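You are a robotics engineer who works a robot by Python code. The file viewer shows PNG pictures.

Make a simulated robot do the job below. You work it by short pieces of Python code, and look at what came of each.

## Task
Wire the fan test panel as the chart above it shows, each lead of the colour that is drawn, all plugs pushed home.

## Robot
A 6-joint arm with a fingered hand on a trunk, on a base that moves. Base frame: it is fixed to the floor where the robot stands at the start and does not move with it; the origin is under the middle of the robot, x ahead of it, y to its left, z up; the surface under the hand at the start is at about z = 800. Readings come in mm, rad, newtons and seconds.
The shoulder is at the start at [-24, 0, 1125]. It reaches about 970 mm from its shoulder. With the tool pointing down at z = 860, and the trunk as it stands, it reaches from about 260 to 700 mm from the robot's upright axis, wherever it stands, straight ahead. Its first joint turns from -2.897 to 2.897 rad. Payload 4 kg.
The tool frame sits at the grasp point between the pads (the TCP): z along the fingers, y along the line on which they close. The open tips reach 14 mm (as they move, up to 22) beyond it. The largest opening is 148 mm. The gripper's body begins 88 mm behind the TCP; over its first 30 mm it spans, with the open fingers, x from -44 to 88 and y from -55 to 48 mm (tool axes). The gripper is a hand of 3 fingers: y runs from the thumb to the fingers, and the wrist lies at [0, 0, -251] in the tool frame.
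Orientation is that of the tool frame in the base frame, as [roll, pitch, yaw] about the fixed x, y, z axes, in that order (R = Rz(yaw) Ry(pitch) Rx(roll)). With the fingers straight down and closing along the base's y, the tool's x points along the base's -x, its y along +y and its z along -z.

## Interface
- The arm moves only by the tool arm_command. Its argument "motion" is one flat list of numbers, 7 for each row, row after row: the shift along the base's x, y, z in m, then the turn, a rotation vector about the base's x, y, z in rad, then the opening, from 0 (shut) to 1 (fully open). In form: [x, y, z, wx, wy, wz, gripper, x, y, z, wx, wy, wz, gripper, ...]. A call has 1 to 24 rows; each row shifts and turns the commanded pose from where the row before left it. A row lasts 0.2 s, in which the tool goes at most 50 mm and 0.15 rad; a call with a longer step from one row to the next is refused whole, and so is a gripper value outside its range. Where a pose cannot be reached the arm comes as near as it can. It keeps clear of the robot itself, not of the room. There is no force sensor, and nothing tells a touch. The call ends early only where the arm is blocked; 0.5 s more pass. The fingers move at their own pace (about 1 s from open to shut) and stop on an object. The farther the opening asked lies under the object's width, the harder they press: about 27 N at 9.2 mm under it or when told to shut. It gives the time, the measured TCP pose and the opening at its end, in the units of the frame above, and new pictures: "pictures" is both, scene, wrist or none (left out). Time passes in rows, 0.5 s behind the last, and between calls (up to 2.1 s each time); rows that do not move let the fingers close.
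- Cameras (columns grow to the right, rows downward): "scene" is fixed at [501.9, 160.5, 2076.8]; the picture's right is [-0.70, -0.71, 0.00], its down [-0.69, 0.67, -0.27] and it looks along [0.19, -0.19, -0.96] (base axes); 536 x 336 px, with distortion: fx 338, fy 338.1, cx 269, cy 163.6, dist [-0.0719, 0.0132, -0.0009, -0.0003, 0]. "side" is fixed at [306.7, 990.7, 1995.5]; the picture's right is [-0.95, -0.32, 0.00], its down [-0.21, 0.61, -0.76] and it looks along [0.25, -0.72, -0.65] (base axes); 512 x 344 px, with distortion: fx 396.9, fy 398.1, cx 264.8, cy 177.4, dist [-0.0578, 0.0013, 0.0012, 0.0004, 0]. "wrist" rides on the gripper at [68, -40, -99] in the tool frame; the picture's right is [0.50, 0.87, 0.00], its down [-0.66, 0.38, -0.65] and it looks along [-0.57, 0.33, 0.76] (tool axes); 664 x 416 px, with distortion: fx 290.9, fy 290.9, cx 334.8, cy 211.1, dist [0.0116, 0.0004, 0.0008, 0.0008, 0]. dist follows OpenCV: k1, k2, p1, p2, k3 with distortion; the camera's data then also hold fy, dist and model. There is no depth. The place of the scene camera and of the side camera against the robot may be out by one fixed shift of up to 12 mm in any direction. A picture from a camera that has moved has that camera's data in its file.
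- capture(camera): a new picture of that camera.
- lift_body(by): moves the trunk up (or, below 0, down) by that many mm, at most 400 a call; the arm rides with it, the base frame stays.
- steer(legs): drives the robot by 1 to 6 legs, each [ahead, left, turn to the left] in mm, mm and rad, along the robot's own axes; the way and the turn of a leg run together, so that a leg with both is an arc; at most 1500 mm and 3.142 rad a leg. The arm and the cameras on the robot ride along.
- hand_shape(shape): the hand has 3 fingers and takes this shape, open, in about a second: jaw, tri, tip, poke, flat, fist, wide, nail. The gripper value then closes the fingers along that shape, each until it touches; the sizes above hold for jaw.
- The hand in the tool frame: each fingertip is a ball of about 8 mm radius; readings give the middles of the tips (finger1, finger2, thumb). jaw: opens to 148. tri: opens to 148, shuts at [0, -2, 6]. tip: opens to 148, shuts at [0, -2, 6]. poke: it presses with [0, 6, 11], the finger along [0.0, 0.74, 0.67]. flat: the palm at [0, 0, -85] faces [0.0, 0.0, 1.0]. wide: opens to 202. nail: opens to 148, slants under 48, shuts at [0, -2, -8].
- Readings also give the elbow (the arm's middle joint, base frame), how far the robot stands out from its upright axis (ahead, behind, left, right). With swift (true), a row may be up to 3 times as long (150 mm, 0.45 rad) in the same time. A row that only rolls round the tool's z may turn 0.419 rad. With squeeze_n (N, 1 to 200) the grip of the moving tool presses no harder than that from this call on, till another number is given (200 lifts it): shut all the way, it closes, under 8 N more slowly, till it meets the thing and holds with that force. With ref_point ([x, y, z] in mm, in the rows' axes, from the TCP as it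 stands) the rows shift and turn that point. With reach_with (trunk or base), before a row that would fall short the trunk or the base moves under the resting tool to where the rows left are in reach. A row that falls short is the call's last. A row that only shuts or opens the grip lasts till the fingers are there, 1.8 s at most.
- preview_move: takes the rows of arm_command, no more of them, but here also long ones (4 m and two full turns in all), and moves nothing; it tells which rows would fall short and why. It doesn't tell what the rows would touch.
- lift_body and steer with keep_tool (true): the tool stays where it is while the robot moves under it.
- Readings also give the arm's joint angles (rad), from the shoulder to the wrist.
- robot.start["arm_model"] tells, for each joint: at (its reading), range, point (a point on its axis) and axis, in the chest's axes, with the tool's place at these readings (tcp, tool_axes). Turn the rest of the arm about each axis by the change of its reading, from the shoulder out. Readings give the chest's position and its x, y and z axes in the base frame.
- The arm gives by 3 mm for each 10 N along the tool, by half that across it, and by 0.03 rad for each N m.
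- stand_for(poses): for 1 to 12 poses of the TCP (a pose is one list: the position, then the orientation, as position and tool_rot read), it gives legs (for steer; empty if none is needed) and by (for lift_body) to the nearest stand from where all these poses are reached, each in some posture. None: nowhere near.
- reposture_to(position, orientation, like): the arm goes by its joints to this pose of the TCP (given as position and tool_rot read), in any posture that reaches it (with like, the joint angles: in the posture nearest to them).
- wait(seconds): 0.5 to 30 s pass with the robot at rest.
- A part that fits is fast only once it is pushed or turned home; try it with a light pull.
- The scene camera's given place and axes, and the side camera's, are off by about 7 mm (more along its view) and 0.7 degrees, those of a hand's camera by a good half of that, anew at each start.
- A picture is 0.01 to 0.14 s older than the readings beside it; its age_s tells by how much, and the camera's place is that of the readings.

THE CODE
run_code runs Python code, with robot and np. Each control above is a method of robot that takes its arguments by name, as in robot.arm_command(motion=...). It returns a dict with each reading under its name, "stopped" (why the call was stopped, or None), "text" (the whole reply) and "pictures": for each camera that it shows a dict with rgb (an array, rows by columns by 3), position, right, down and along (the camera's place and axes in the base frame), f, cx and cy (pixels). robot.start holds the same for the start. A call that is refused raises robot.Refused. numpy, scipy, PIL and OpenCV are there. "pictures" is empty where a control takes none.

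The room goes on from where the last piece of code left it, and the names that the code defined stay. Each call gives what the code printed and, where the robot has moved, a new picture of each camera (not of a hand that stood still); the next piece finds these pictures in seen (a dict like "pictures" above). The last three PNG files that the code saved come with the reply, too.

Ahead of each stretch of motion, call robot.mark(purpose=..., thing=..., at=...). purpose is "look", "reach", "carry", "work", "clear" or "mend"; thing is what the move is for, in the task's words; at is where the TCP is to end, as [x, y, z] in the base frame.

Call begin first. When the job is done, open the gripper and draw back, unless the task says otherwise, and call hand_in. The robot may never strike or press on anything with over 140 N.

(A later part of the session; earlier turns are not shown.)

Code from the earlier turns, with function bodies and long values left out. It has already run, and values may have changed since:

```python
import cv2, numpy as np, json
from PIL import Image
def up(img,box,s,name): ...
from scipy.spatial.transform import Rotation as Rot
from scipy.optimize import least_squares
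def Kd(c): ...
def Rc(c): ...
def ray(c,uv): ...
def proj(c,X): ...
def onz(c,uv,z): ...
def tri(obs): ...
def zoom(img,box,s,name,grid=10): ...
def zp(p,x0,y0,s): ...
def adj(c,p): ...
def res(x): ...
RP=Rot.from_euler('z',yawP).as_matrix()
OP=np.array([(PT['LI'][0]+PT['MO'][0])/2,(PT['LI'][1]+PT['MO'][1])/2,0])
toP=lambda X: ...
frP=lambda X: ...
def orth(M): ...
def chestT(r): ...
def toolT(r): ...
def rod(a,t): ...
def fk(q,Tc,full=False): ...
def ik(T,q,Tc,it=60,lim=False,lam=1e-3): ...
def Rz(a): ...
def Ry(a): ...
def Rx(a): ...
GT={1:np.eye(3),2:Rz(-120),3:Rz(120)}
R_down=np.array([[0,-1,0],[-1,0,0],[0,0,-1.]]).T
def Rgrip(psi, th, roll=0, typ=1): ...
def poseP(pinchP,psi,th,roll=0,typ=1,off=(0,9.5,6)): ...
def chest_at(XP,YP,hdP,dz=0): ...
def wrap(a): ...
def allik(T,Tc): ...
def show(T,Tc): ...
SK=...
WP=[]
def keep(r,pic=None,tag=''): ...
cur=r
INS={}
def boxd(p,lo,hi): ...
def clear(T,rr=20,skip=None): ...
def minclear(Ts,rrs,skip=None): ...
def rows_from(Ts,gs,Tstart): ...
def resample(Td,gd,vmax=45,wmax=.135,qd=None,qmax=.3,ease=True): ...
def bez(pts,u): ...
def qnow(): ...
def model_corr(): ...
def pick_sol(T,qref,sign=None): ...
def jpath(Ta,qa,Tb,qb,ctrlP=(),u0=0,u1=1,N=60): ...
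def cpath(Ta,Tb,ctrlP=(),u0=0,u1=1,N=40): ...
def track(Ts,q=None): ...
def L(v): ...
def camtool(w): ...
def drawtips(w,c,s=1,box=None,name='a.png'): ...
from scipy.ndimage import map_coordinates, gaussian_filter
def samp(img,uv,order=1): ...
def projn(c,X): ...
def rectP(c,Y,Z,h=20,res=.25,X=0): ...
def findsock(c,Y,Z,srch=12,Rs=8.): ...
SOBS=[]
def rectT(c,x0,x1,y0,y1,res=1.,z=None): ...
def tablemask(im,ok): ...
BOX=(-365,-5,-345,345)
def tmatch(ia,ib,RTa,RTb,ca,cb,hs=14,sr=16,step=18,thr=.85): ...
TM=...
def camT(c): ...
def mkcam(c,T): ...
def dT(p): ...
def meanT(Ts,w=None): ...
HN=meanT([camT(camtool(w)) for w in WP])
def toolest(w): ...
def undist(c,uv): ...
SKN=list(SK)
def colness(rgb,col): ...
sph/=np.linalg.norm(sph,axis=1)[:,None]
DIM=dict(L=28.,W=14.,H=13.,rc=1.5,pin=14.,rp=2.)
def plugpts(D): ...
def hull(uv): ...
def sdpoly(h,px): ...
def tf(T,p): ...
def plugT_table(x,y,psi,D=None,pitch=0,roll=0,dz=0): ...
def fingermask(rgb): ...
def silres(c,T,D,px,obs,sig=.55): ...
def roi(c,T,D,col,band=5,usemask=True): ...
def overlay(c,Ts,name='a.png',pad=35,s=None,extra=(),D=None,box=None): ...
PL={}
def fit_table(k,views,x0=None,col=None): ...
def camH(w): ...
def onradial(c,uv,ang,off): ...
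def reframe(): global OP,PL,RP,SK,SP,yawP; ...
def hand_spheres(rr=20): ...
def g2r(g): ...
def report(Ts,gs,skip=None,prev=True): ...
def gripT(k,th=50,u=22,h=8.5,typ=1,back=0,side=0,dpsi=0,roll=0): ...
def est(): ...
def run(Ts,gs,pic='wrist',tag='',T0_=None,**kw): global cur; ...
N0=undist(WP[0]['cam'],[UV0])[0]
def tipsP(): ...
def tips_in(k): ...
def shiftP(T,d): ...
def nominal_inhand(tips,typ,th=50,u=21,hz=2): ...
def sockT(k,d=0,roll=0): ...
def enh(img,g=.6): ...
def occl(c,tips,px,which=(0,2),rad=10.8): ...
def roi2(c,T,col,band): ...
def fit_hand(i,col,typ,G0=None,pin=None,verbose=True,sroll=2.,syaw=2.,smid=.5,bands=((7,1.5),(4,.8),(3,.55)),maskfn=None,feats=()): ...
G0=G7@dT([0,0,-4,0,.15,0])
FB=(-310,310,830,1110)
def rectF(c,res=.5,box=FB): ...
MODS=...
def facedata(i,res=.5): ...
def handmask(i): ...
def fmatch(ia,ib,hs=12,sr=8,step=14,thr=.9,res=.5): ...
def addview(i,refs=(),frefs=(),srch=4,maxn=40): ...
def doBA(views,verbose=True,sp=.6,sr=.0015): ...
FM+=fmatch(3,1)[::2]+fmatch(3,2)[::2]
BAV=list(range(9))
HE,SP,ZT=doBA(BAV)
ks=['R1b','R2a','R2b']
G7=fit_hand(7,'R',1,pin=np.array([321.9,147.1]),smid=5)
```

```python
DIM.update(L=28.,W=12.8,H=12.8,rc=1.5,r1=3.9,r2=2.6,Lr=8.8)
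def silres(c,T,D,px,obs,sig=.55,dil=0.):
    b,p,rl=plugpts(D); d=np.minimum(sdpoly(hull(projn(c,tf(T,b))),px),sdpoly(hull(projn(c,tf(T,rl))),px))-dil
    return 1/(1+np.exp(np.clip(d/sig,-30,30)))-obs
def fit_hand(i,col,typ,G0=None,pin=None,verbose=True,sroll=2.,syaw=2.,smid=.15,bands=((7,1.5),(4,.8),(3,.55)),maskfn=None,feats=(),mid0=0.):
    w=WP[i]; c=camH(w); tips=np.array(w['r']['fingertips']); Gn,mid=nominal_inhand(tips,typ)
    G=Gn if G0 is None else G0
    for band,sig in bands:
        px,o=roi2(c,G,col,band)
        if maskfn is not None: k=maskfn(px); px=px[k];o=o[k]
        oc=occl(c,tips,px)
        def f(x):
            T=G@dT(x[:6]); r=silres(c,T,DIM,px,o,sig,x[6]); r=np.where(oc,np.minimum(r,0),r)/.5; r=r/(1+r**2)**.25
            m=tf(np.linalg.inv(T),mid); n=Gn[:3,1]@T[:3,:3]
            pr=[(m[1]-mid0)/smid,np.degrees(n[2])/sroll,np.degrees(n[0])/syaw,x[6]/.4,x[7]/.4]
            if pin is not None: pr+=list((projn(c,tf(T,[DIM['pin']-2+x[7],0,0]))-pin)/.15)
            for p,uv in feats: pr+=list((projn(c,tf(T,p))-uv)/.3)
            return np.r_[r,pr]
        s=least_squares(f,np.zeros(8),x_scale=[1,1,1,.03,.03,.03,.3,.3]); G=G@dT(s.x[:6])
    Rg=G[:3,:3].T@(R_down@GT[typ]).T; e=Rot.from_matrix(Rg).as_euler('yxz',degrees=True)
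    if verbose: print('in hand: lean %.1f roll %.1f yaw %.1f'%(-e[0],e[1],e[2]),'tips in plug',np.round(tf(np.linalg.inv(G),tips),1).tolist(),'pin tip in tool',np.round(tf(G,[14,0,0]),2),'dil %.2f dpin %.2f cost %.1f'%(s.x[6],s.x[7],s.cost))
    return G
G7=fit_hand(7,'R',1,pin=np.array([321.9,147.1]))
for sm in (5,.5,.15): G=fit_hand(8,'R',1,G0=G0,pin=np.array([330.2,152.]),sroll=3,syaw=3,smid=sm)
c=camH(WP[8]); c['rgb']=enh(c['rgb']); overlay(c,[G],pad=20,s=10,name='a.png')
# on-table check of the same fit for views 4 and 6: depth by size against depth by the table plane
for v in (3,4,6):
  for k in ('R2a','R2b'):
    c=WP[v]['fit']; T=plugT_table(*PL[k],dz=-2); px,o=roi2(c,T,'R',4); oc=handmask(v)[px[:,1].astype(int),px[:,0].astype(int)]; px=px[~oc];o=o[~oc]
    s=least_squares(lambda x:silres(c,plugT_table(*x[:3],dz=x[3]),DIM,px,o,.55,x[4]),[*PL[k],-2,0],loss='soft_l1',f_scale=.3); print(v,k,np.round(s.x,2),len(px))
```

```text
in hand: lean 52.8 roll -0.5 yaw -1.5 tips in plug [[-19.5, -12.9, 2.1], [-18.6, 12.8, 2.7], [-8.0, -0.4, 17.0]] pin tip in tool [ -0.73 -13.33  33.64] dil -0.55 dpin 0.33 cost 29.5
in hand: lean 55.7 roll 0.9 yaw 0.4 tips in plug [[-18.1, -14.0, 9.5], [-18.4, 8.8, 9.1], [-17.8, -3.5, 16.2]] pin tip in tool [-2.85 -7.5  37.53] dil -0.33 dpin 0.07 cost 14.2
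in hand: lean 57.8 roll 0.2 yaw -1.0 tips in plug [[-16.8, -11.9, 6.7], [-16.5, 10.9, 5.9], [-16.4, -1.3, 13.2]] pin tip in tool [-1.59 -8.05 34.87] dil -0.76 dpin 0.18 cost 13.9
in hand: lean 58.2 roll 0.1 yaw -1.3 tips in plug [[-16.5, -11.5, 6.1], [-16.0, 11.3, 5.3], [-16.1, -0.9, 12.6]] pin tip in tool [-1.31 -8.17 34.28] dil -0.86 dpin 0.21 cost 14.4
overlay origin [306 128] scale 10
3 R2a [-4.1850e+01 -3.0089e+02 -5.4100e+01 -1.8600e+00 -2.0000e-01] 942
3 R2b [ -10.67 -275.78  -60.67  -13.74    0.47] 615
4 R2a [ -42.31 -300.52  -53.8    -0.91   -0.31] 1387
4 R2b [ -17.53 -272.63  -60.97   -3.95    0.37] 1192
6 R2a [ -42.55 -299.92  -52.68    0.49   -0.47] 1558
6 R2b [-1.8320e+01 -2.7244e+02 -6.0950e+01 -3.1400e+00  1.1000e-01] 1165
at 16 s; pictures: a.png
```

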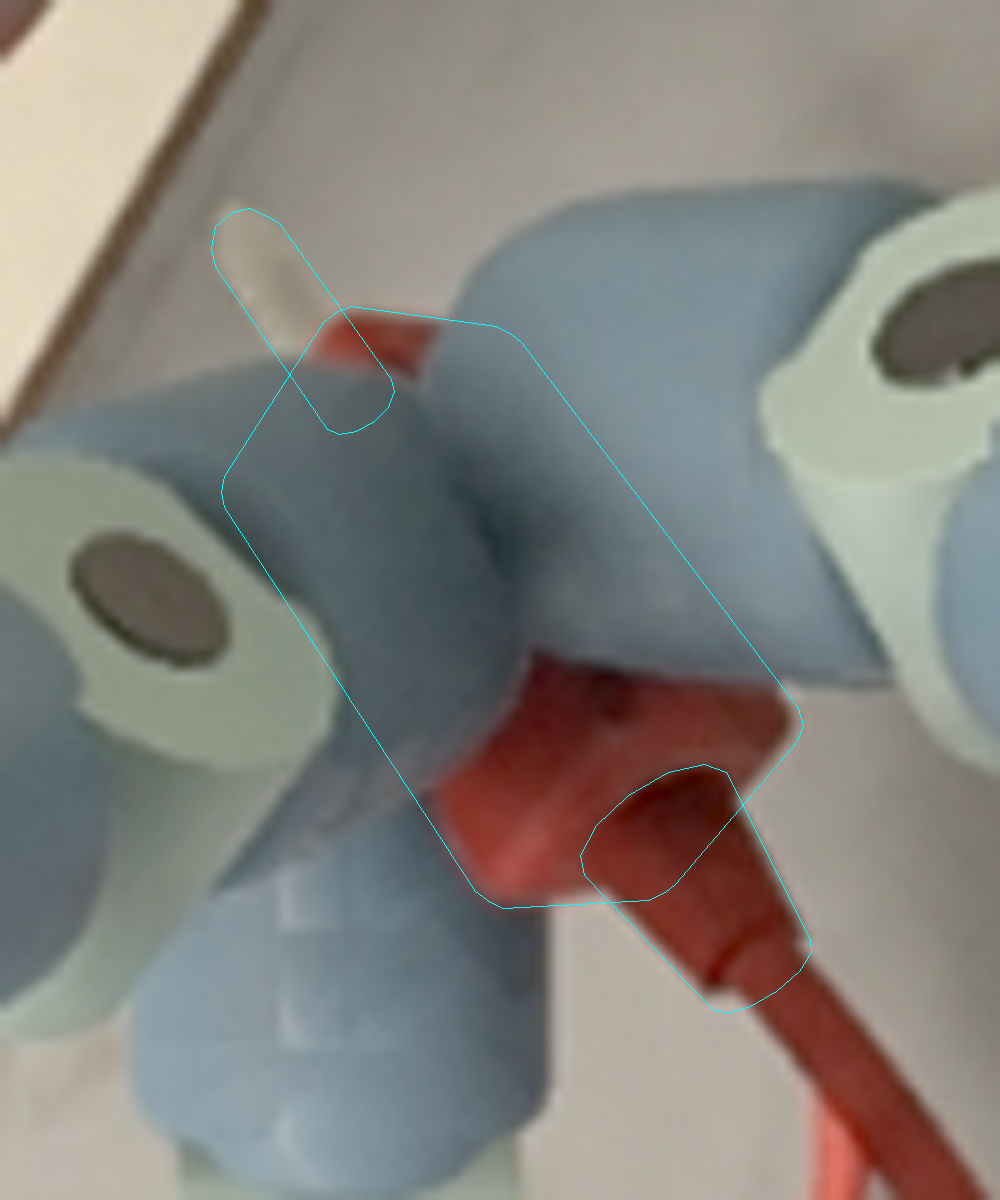

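```python
G=fit_hand(8,'R',1,G0=G0,pin=np.array([330.2,152.]),sroll=3,syaw=2,smid=.5)
Tn=sockT('cI',14+3)@np.linalg.inv(G)
Td=cpath(est(),Tn,[toP(Tn[:3,3])+[-10,0,0]],u1=.7); Ts,gs=resample(Td,np.zeros(len(Td)),vmax=10,wmax=.06); report(Ts,gs)
i=run(Ts,gs,tag='near cI')
def locate(i,k,refs=(),frefs=(),srch=4):
    """camera pose of view i from readings, nudged so that the socket and lettering fit"""
    addview(i,refs,frefs,srch); w=WP[i]; TE=toolest(w)
    so=[o for o in SOBS if o[0]==i]; X=[frP([0,*SK[o[1]]]) for o in so]; U=[o[2] for o in so]; S=[.15]*len(so)
    for m in FM:
        if m[0]==i:
            o,v=ray(WP[m[2]]['fit'],m[3]); n=RP[:,0]; X.append(o+v*((OP-o)@n)/(v@n)); U.append(m[1]); S.append(.5)
    if X:
        X=np.array(X);U=np.array(U);S=np.array(S)[:,None]
        def f(x):
            r=(projn(mkcam(w['cam'],TE@dT(x)@HE),X)-U)/S; r=r/(1+(r**2).sum(1,keepdims=True)/4)**.25
            return np.r_[r.ravel(),x[:3]/.5,x[3:]/.0012]
        s=least_squares(f,np.zeros(6),x_scale=[1,1,1,.003,.003,.003]); w['fit']=mkcam(w['cam'],TE@dT(s.x)@HE); print('nudge',np.round((TE[:3,:3]@s.x[:3])@RP,2))
locate(i,'cI',frefs=[8])
def showins(i,k,G,name='a.png',s=10,pad=22,draw=True):
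    c=dict(WP[i]['fit']); c['rgb']=enh(c['rgb'],.7); T=camT(c)@np.linalg.inv(HE)@G
    a=np.linspace(0,2*np.pi,30); ring=lambda r:frP(np.c_[0*a,SK[k][0]+r*np.cos(a),SK[k][1]+r*np.sin(a)])
    overlay(c,[T],name=name,pad=pad,s=s,extra=[ring(8.4),ring(2.)])
    E=np.linalg.inv(sockT(k))@T; print('plug face vs socket',np.round(E[:3,3],2),'pin tip',np.round(tf(E,[14,0,0]),2),'roll,pitch,yaw',np.round(Rot.from_matrix(E[:3,:3]).as_euler('xyz',degrees=True),1))
showins(i,'cI',G)
zoom(enh(WP[i]['cam']['rgb'],.7),(300,125,360,185),16,'b.png',5)
```

```text
in hand: lean 57.7 roll 0.1 yaw -0.9 tips in plug [[-16.8, -11.9, 6.7], [-16.5, 10.9, 6.0], [-16.4, -1.3, 13.2]] pin tip in tool [-1.58 -8.06 34.88] dil -0.76 dpin 0.16 cost 13.9
4 rows; q end [  32.   26.   91.  -81.  -30. -112.] max step [0. 1. 1. 7. 1. 7.] margin [132.  92.  55.  73.  85.  60.]
clear {'low': (18.0, 20, 3)}
every row is in reach
view 9 t 17.5 TCP_P [ -37.8 -265.2  879. ] err [-1.  -1.  -0.3] [ 0.06 -0.2   0.02] q [  32.   26.   92.  -80.  -30. -112.] w 7.5 [[10.8, 2.6, 5.4], [-10.9, 4.0, 4.8], [0.2, -3.0, 2.1]]
view 9 [('cI', -0.3, -0.5, 33), ('f', 8, 9)]
nudge [0.25 0.31 0.22]
overlay origin [288 110] scale 10
plug face vs socket [-17.72  -0.62   0.02] pin tip [-3.72 -0.61  0.07] roll,pitch,yaw [ 0.1 -0.2  0. ]
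at 17 s; pictures: scene, wrist, side, a.png, b.png
```

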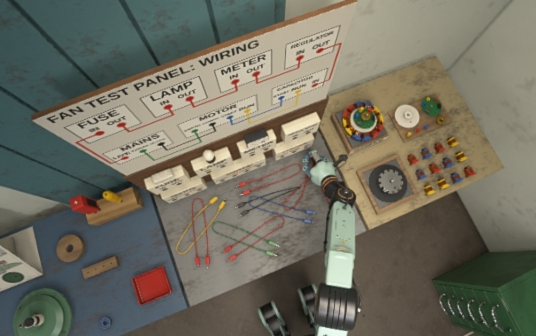

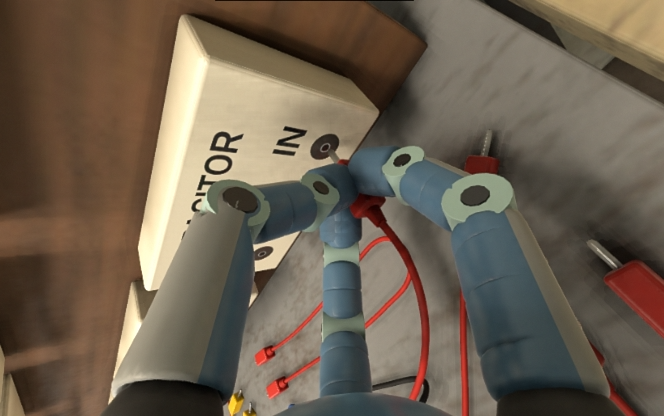

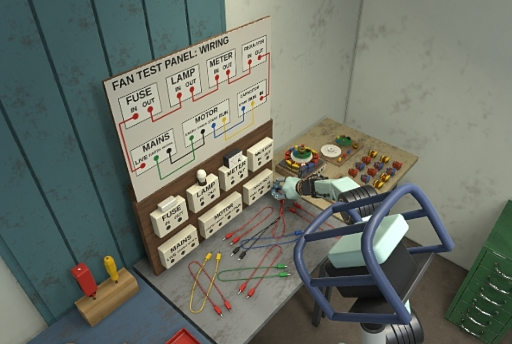

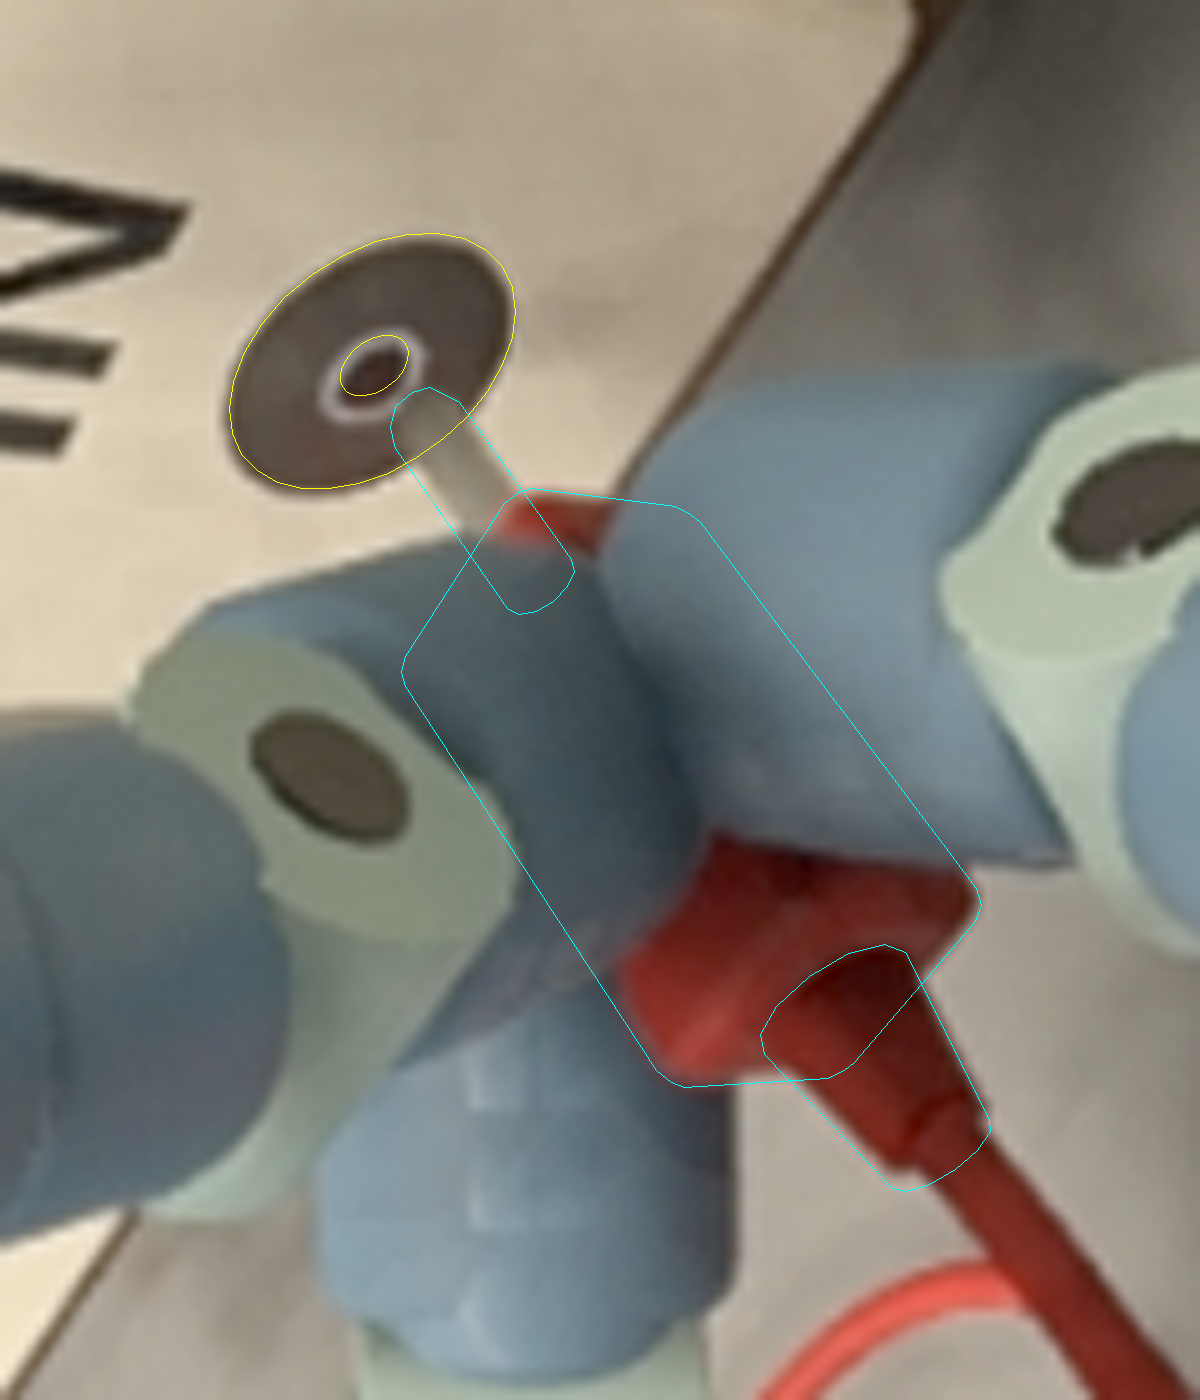

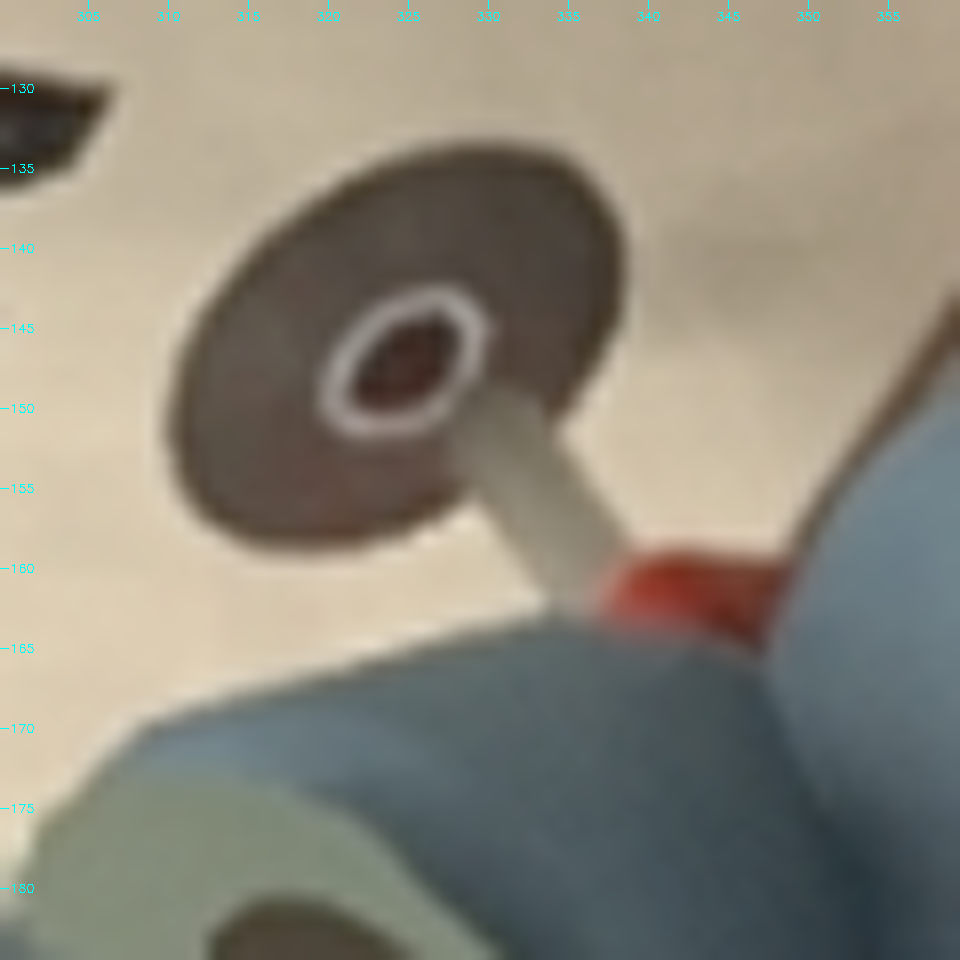

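```python
robot.mark(purpose='work',thing='red lead, push plug home in CAPACITOR IN',at=L((sockT('cI',0)@np.linalg.inv(G))[:3,3]))
T0_=est(); Ts=[shiftP(T0_,[x,.6,-.15]) for x in (1.5,4,6.5,9)]
i=run(Ts,[0]*4,tag='in5 cI'); locate(i,'cI',frefs=[9]); showins(i,'cI',G)
```

```text
view 10 t 18.8 TCP_P [ -29.4 -263.4  880. ] err [-0.9  0.9  1. ] [-0.02  0.08  0.06] q [  32.   27.   90.  -81.  -29. -111.] w 7.2 [[10.3, 3.9, 5.3], [-10.9, 4.0, 4.8], [0.2, -3.0, 2.1]]
view 10 [('cS', 0.0, 0.8, 37), ('f', 9, 2)]
nudge [-0.03 -0.05 -0.55]
overlay origin [296 118] scale 10
plug face vs socket [-9.64  0.81  0.29] pin tip [4.36 0.83 0.31] roll,pitch,yaw [ 0.  -0.1  0.1]
at 19 s; pictures: scene, wrist, side, a.png
```

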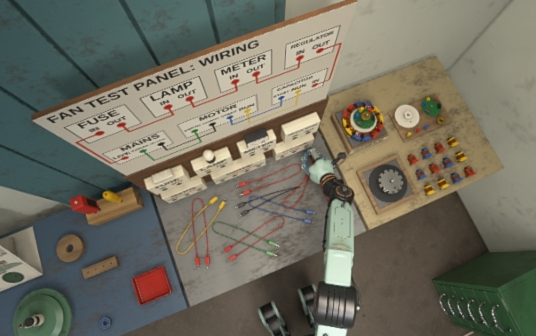

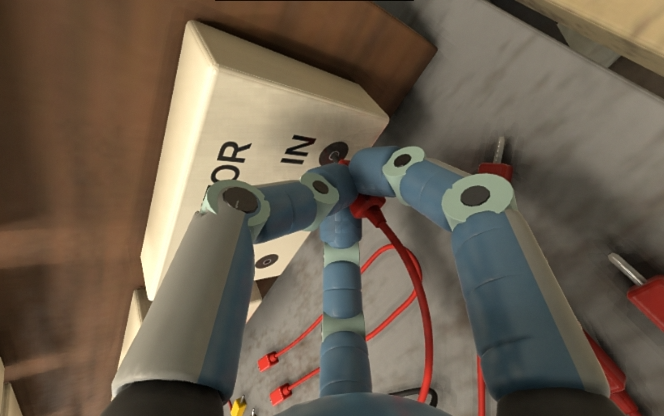

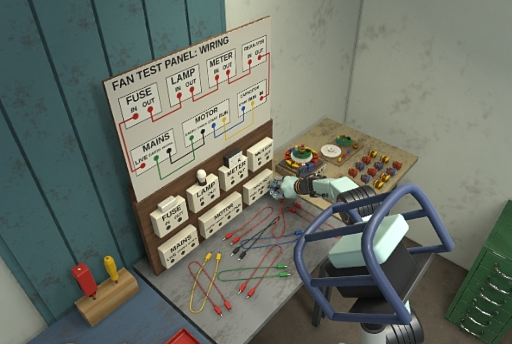

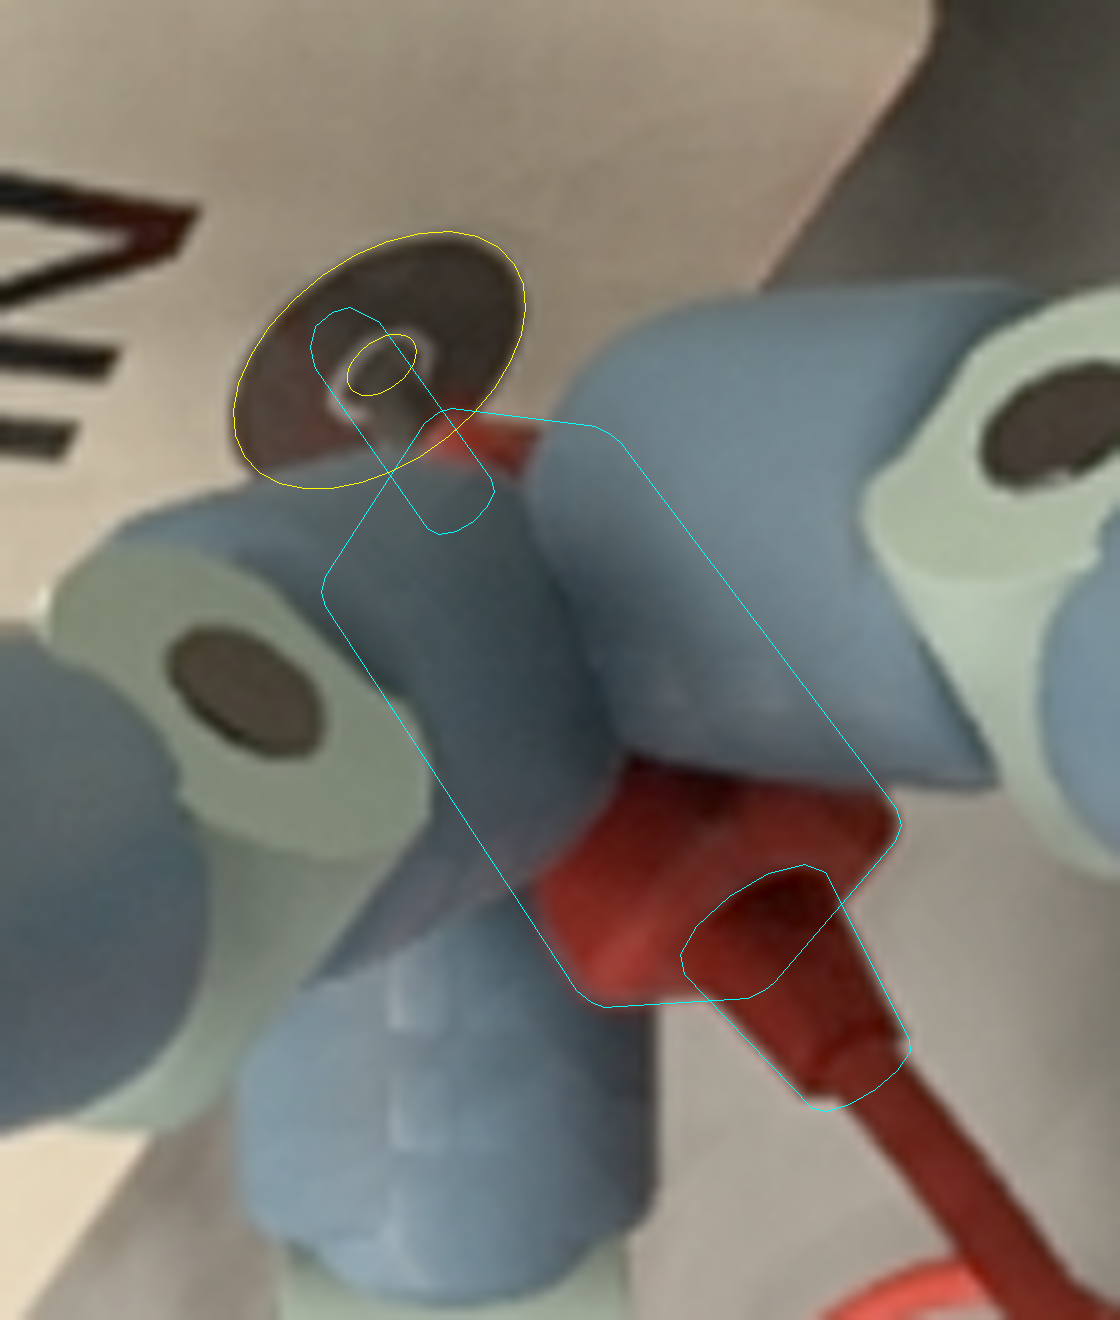

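```python
T0_=est(); Ts=[shiftP(T0_,[x,-.3,0]) for x in (3,6,9,11.5)]
i=run(Ts,[0]*4,tag='home cI'); locate(i,'cI',frefs=[9,8]); showins(i,'cI',G)
```

```text
view 11 t 20.1 TCP_P [ -21.8 -265.1  880.7] err [-3.8 -1.3  1.2] [0.13 0.12 0.04] q [  31.   28.   88.  -83.  -29. -108.] w 6.7 [[10.2, 3.3, 4.9], [-12.0, 4.5, 4.9], [0.7, -2.0, 1.8]]
view 11 [('cS', -1.7, 0.9, 45), ('f', 9, 1), ('f', 8, 0)]
nudge [-0.66  0.35 -0.05]
overlay origin [303 126] scale 10
plug face vs socket [-2.65 -0.43  1.42] pin tip [11.35 -0.4   1.42] roll,pitch,yaw [0.1 0.  0.1]
at 20 s; pictures: scene, wrist, side, a.png
```

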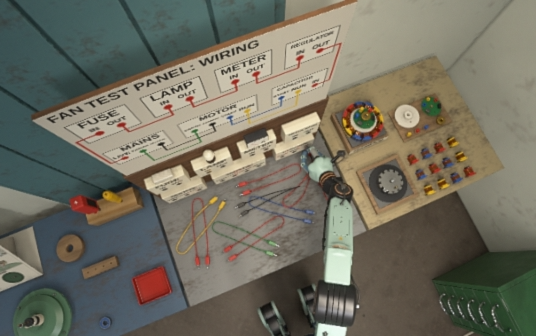

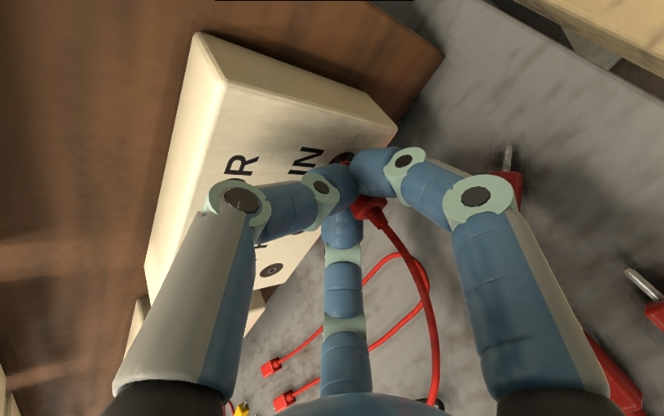

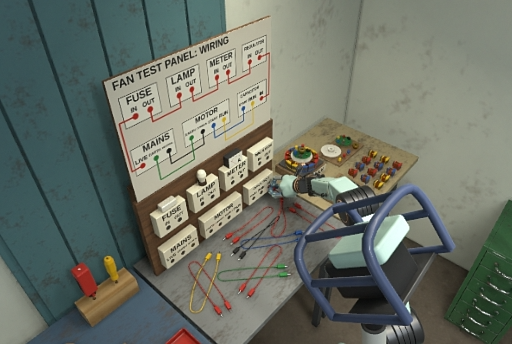

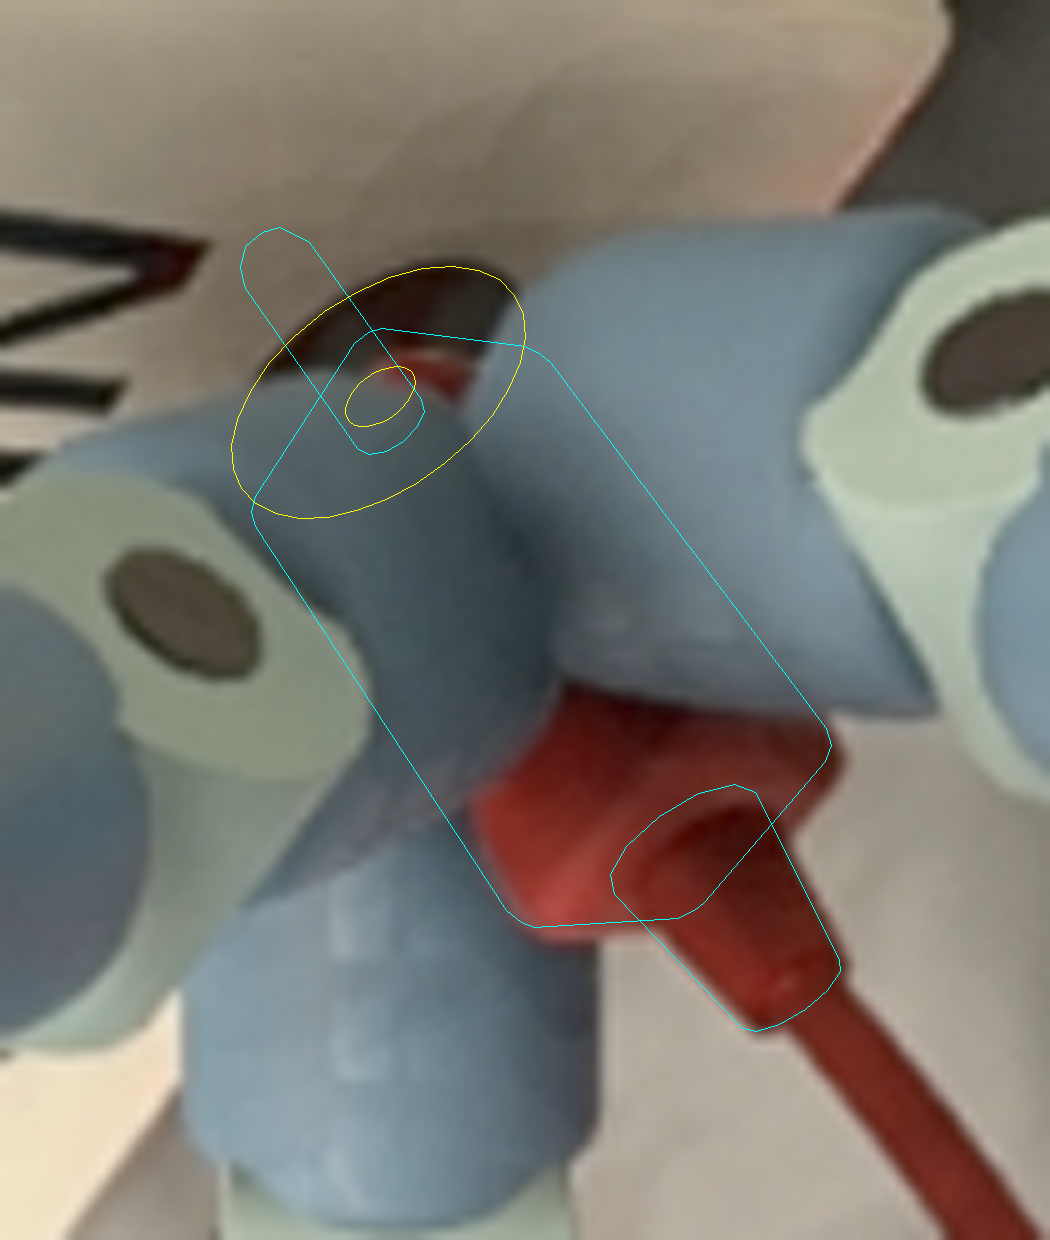

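```python
from scipy.ndimage import maximum_filter, binary_erosion
AR=.4
AY=np.arange(FB[1],FB[0],-AR); AZ=np.arange(FB[3],FB[2],-AR); Ayy,Azz=np.meshgrid(AY,AZ)
AMOD=np.zeros(Ayy.shape,bool)
for a,b,z0,z1 in MODS: AMOD|=(Ayy>a+2.5)&(Ayy<b-2.5)&(Azz>z0+2.5)&(Azz<z1-2.5)
def plugmask(i,c):
    m=np.zeros((416,664),np.uint8); b,p,rl=plugpts(DIM)
    for k in INS: cv2.fillConvexPoly(m,np.clip(hull(projn(c,tf(sockT(k),np.vstack([b,rl])*[1,1.5,1.5]))),-3000,3000).astype(np.int32),1) if (frP([-20,*SK[k]])-c['position'])@c['along']>30 else None
    f=c['rgb'].astype(float); R,Gn,B=f[...,0],f[...,1],f[...,2]
    col=((R-Gn)>.3*R+14)|((B-R)>8)|((Gn-R)>6)|((R-B)>.55*R+12)
    return (m>0)|(cv2.dilate(col.astype(np.uint8),np.ones((3,3),np.uint8))>0)
def facenorm(i,c,G=None):
    pts=frP(np.stack([0*Ayy,Ayy,Azz],-1)); uv=projn(c,pts); dv=pts-c['position']; dep=dv@np.array(c['along'])
    ok=(uv[...,0]>2)&(uv[...,0]<661)&(uv[...,1]>3)&(uv[...,1]<413)&(dep>30)&AMOD
    hm=handmask(i)|plugmask(i,c)
    if G is not None:
        b,p,rl=plugpts(DIM); m=np.zeros((416,664),np.uint8); cc=camH(WP[i])
        for q in (b,p): cv2.fillConvexPoly(m,hull(projn(cc,tf(G,q))).astype(np.int32),1)
        hm|=cv2.dilate(m,np.ones((7,7),np.uint8))>0
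    u=np.clip(np.round(uv),0,[663,415]).astype(int); ok&=~hm[u[...,1],u[...,0]]
    g=np.zeros(Ayy.shape); g[ok]=samp(c['rgb'][...,1],uv[ok],3)
    wv=maximum_filter(gaussian_filter(g,1.5),45); wv=gaussian_filter(wv*ok,10)/(gaussian_filter(ok*1.,10)+1e-6)
    n=np.clip((g/(wv+1)-.42)/.42,0,1); dist=np.linalg.norm(dv,axis=-1); cosi=np.abs(dv@RP[:,0])/dist
    return n,ok,dist/291/np.sqrt(np.maximum(cosi,.05))
ATL=dict(n=np.zeros(Ayy.shape),w=np.zeros(Ayy.shape))
def atlas_add(i,G=None):
    n,ok,px=facenorm(i,WP[i]['fit'],G); w=binary_erosion(ok,iterations=2)/px**4; ATL['n']+=n*w; ATL['w']+=w
def atlas_reset(vs):
    ATL['n'][:]=0;ATL['w'][:]=0
    for v in vs: atlas_add(v)
def locate(i,G=None,sp=.6,show=None):
    w=WP[i]; TE=toolest(w); c=mkcam(w['cam'],TE@HE); n,ok,pxs=facenorm(i,c,G); A=ATL['n']/(ATL['w']+1e-12); okA=ATL['w']>0
    x=np.zeros(6); pts=frP(np.stack([0*Ayy,Ayy,Azz],-1))
    for sg in (3.,1.5):
        okk=ok&okA&(pxs<1.6); sm=lambda im,m:gaussian_filter(im*m,sg)/(gaussian_filter(m*1.,sg)+1e-6)
        ns=sm(n,ok); As=sm(A,okA); gy,gx=np.gradient(ns); sel=binary_erosion(okk,iterations=4)&(np.hypot(gy,gx)>.025); sel[::2]=False; sel[:,::2]=False
        if sel.sum()<30: print('few face points');break
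        d=(pts[sel]-c['position'])@Rc(c).T; v=ns[sel]; wt=np.clip(.6/pxs[sel],0,1)**2/.3
        def f(x):
            C=TE@dT(x)@HE; dd=d@C[:3,:3].T@RP; o=toP(C[:3,3]); X=o+dd*(-o[0]/dd[:,0])[:,None]
            r=(map_coordinates(As,[(FB[3]-X[:,2])/AR,(FB[1]-X[:,1])/AR],order=1,mode='nearest')-v); r=r/(1+(r/.15)**2)**.25
            return np.r_[r*wt,x[:3]/sp,x[3:]/.0013]
        s=least_squares(f,x,x_scale=[1,1,1,.003,.003,.003],diff_step=None); x=s.x
    else:
        sd_=np.sqrt(np.diag(np.linalg.inv(s.jac.T@s.jac))); print('locate: nudge',np.round((TE[:3,:3]@x[:3])@RP,2),'pts',sel.sum(),'rms %.3f'%np.sqrt(np.mean((s.fun[:-6]/wt)**2)))
    w['fit']=mkcam(w['cam'],TE@dT(x)@HE)
atlas_reset([0,1,2,3,4,5,8])
Image.fromarray((255*ATL['n']/(ATL['w']+1e-12)).astype(np.uint8)).save('b.png')
for j in (9,10,11):
    locate(j,G); showins(j,'cI',G)
def fit_sock(i,k,col,d0=2,G=None,s=10,name='a.png',free=.15):
    w=WP[i]; c=w['fit']; ch=camH(w); tips=np.array(w['r']['fingertips']); x=np.array([d0,0,0,0,0,0,0.])
    mk=lambda x:sockT(k,x[0])@dT([0,x[1],x[2],x[3],x[4],x[5]])
    for band,sig in ((7,1.5),(4,.8),(3,.55)):
        px,o=roi2(c,mk(x),col,band); oc=occl(ch,tips,px)
        def f(x):
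            r=silres(c,mk(x),DIM,px,o,sig,x[6]); r=np.where(oc,np.minimum(r,0),r)/.5; r=r/(1+r**2)**.25
            return np.r_[r,x[1]/free,x[2]/free,x[3]/.1,x[4]/.015,x[5]/.015,(x[6]+.3)/.3]
        sl=least_squares(f,x,x_scale=[1,1,1,.03,.03,.03,.3]); x=sl.x
    print('plug in',k,'gap %.2f off %.2f %.2f roll %.1f pitch %.1f yaw %.1f dil %.2f cost %.1f'%(x[0],x[1],x[2],*np.degrees(x[3:6]),x[6],sl.cost))
    a=np.linspace(0,2*np.pi,30); ring=lambda r:frP(np.c_[0*a,SK[k][0]+r*np.cos(a),SK[k][1]+r*np.sin(a)])
    if name: overlay(dict(c,rgb=enh(c['rgb'],.7)),[mk(x)],name=name,pad=18,s=s,extra=[ring(8.4)])
    return mk(x)
for j,d in((10,9),(11,3)):
    T=fit_sock(j,'cI','R',d); print(np.round(tf(np.linalg.inv(T),tf(camT(WP[j]['fit'])@np.linalg.inv(HE),WP[j]['r']['fingertips'])),1).tolist())
```

```text
locate: nudge [0.05 0.05 0.38] pts 822 rms 0.069
overlay origin [288 111] scale 10
plug face vs socket [-17.92  -0.87   0.16] pin tip [-3.92 -0.87  0.19] roll,pitch,yaw [ 0.2 -0.1 -0. ]
locate: nudge [-0.17 -0.17 -0.34] pts 565 rms 0.080
overlay origin [296 118] scale 10
plug face vs socket [-9.78  0.71  0.48] pin tip [4.22 0.72 0.49] roll,pitch,yaw [ 0.1 -0.1  0. ]
locate: nudge [-0.35  1.2  -0.66] pts 586 rms 0.132
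overlay origin [303 126] scale 10
plug face vs socket [-2.34  0.4   0.82] pin tip [11.66  0.42  0.82] roll,pitch,yaw [0.1 0.  0.1]
plug in cI gap 10.22 off 0.14 0.06 roll -2.2 pitch 1.1 yaw -0.7 dil -0.75 cost 23.4
overlay origin [300 122] scale 10
[[-17.1, -11.3, 5.3], [-17.5, 9.9, 6.4], [-16.3, -1.5, 13.3]]
plug in cI gap 3.57 off 0.06 0.00 roll -0.3 pitch 0.7 yaw -0.6 dil -0.72 cost 22.4
overlay origin [307 131] scale 10
[[-16.3, -11.2, 6.9], [-16.9, 11.0, 6.1], [-16.1, -1.7, 13.2]]
at 20 s; pictures: b.png, a.png
```

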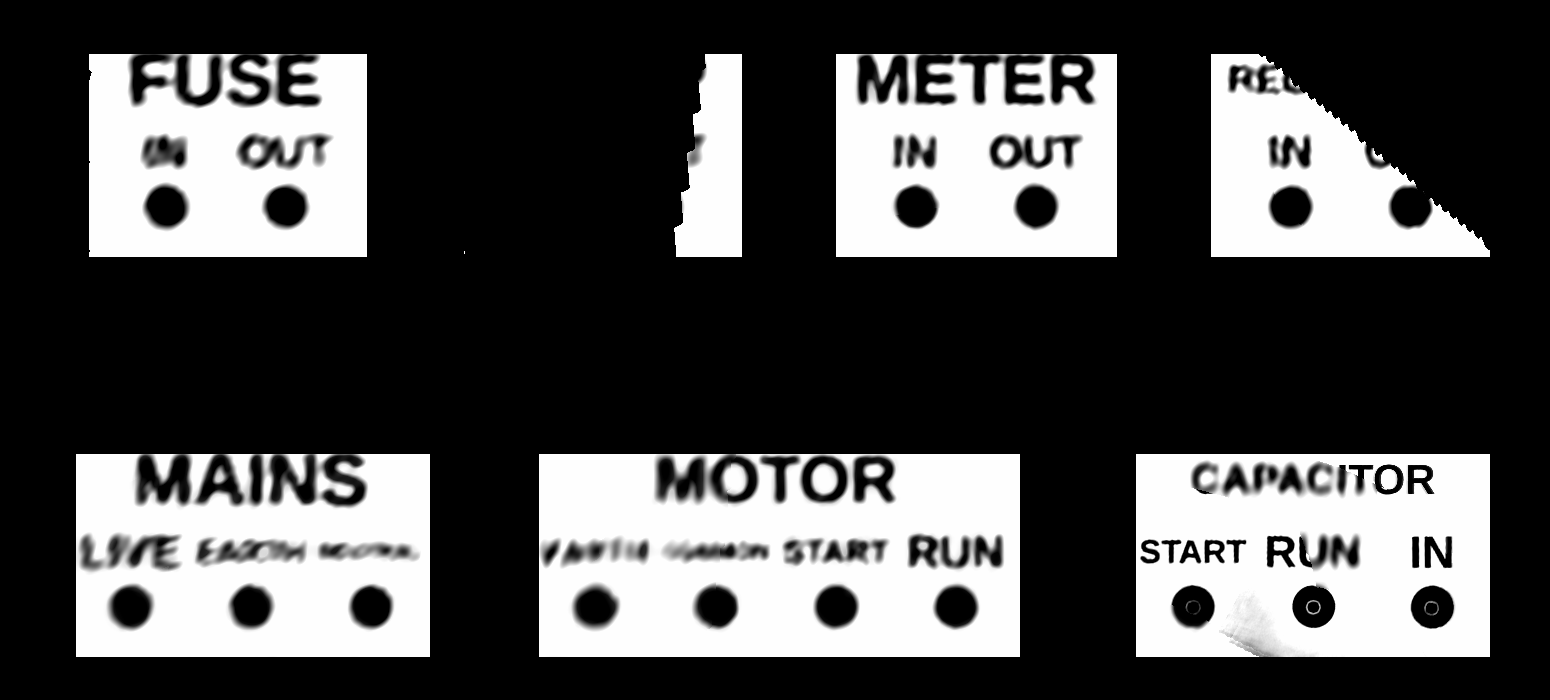

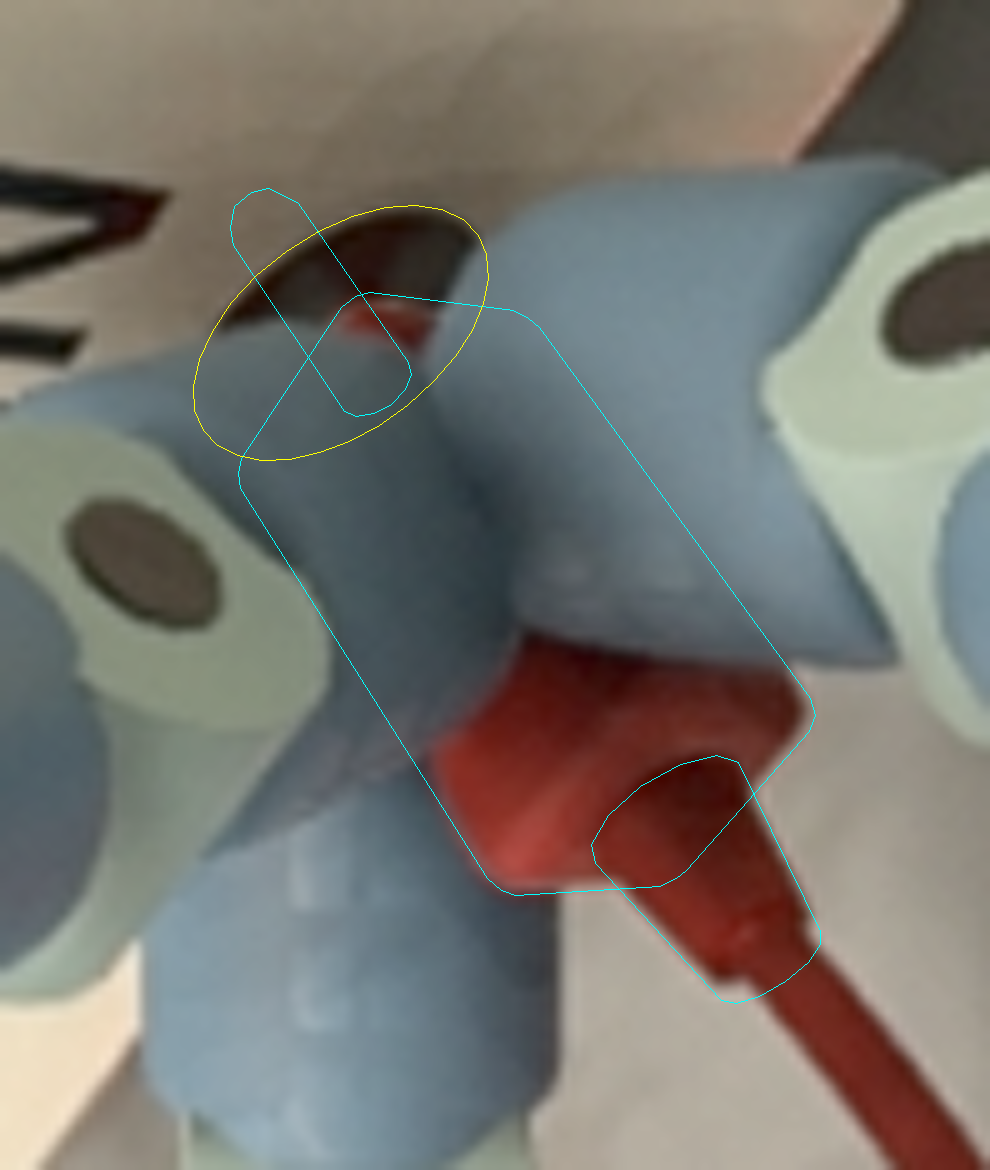

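```python
T0_=est(); Ts=[shiftP(T0_,[x,0,-x*.25]) for x in (2,4)]
i=run(Ts,[0]*2,tag='home2 cI'); locate(i,G); T=fit_sock(i,'cI','R',2)
print(np.round(tf(np.linalg.inv(T),tf(est(),cur['fingertips'])),1).tolist())
```

```text
view 12 t 21.0 TCP_P [ -18.1 -265.1  879.9] err [-0.  -1.2  0.8] [-0.06  0.01  0.11] q [  31.   28.   87.  -84.  -29. -107.] w 6.9 [[10.2, 3.3, 4.9], [-12.0, 4.5, 4.9], [0.5, -2.3, 2.3]]
locate: nudge [0.19 1.11 0.04] pts 753 rms 0.161
plug in cI gap -0.38 off 0.01 -0.01 roll -1.3 pitch 0.2 yaw -0.2 dil -0.69 cost 18.5
overlay origin [311 131] scale 10
[[-16.1, -11.3, 6.8], [-16.5, 11.0, 6.3], [-15.2, -1.7, 13.2]]
at 21 s; pictures: scene, wrist, side, a.png
```

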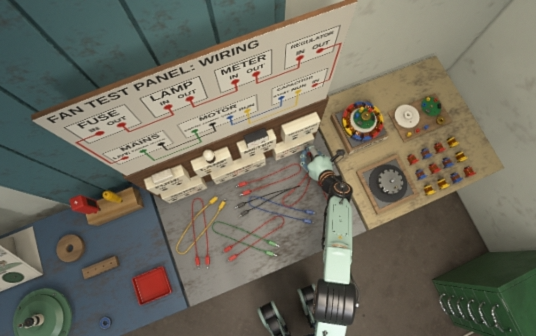

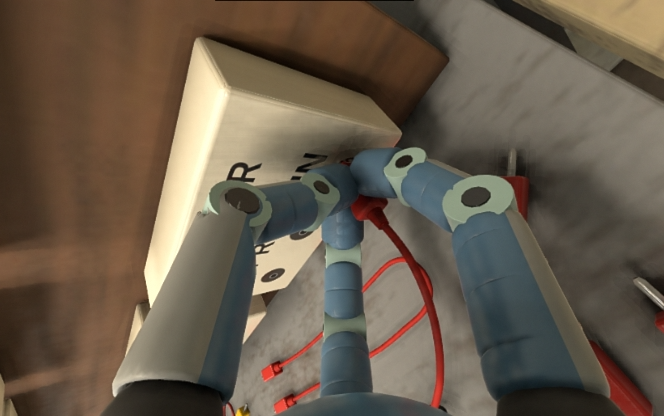

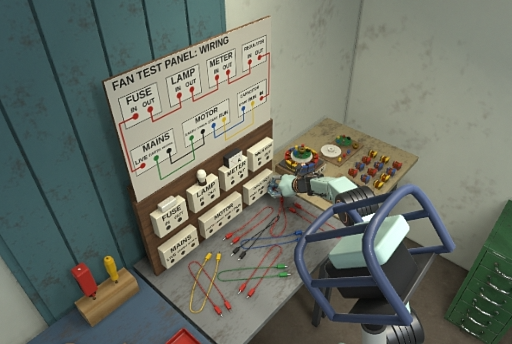

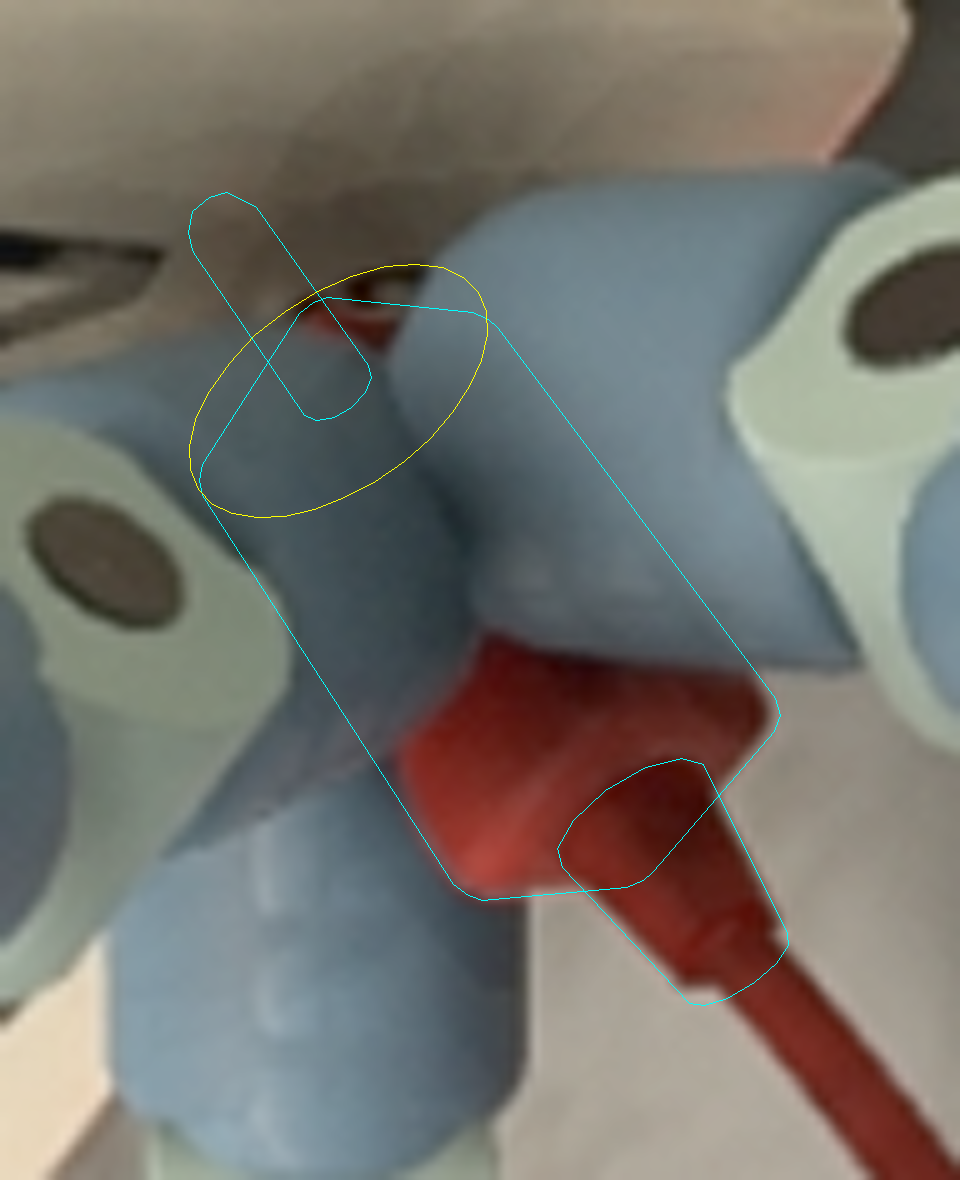

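```python
T0_=est(); Ts=[shiftP(T0_,d) for d in ([1.5,0,-.3],[-3,0,.3],[-7.5,0,1.0])]
i=run(Ts,[0]*3,tag='pull cI'); locate(i,G); T=fit_sock(i,'cI','R',0)
print(np.round(tf(np.linalg.inv(T),tf(est(),cur['fingertips'])),1).tolist(),toP(est()[:3,3]))
```

```text
view 13 t 22.1 TCP_P [ -18.9 -264.3  879.5] err [ 6.5 -0.3 -1.5] [ 0.04 -0.17 -0.04] q [  31.   28.   88.  -83.  -29. -108.] w 6.9 [[10.2, 3.3, 4.9], [-12.0, 4.5, 4.9], [-0.6, -3.4, 3.0]]
locate: nudge [ 0.13  1.26 -0.56] pts 780 rms 0.168
plug in cI gap 0.21 off 0.07 0.00 roll -2.0 pitch 0.8 yaw -0.6 dil -0.92 cost 27.0
overlay origin [310 129] scale 10
[[-16.3, -10.5, 5.5], [-16.8, 11.7, 5.3], [-14.4, 0.0, 12.6]] [ -18.78838831 -262.99627504  878.89650192]
at 22 s; pictures: scene, wrist, side, a.png
```

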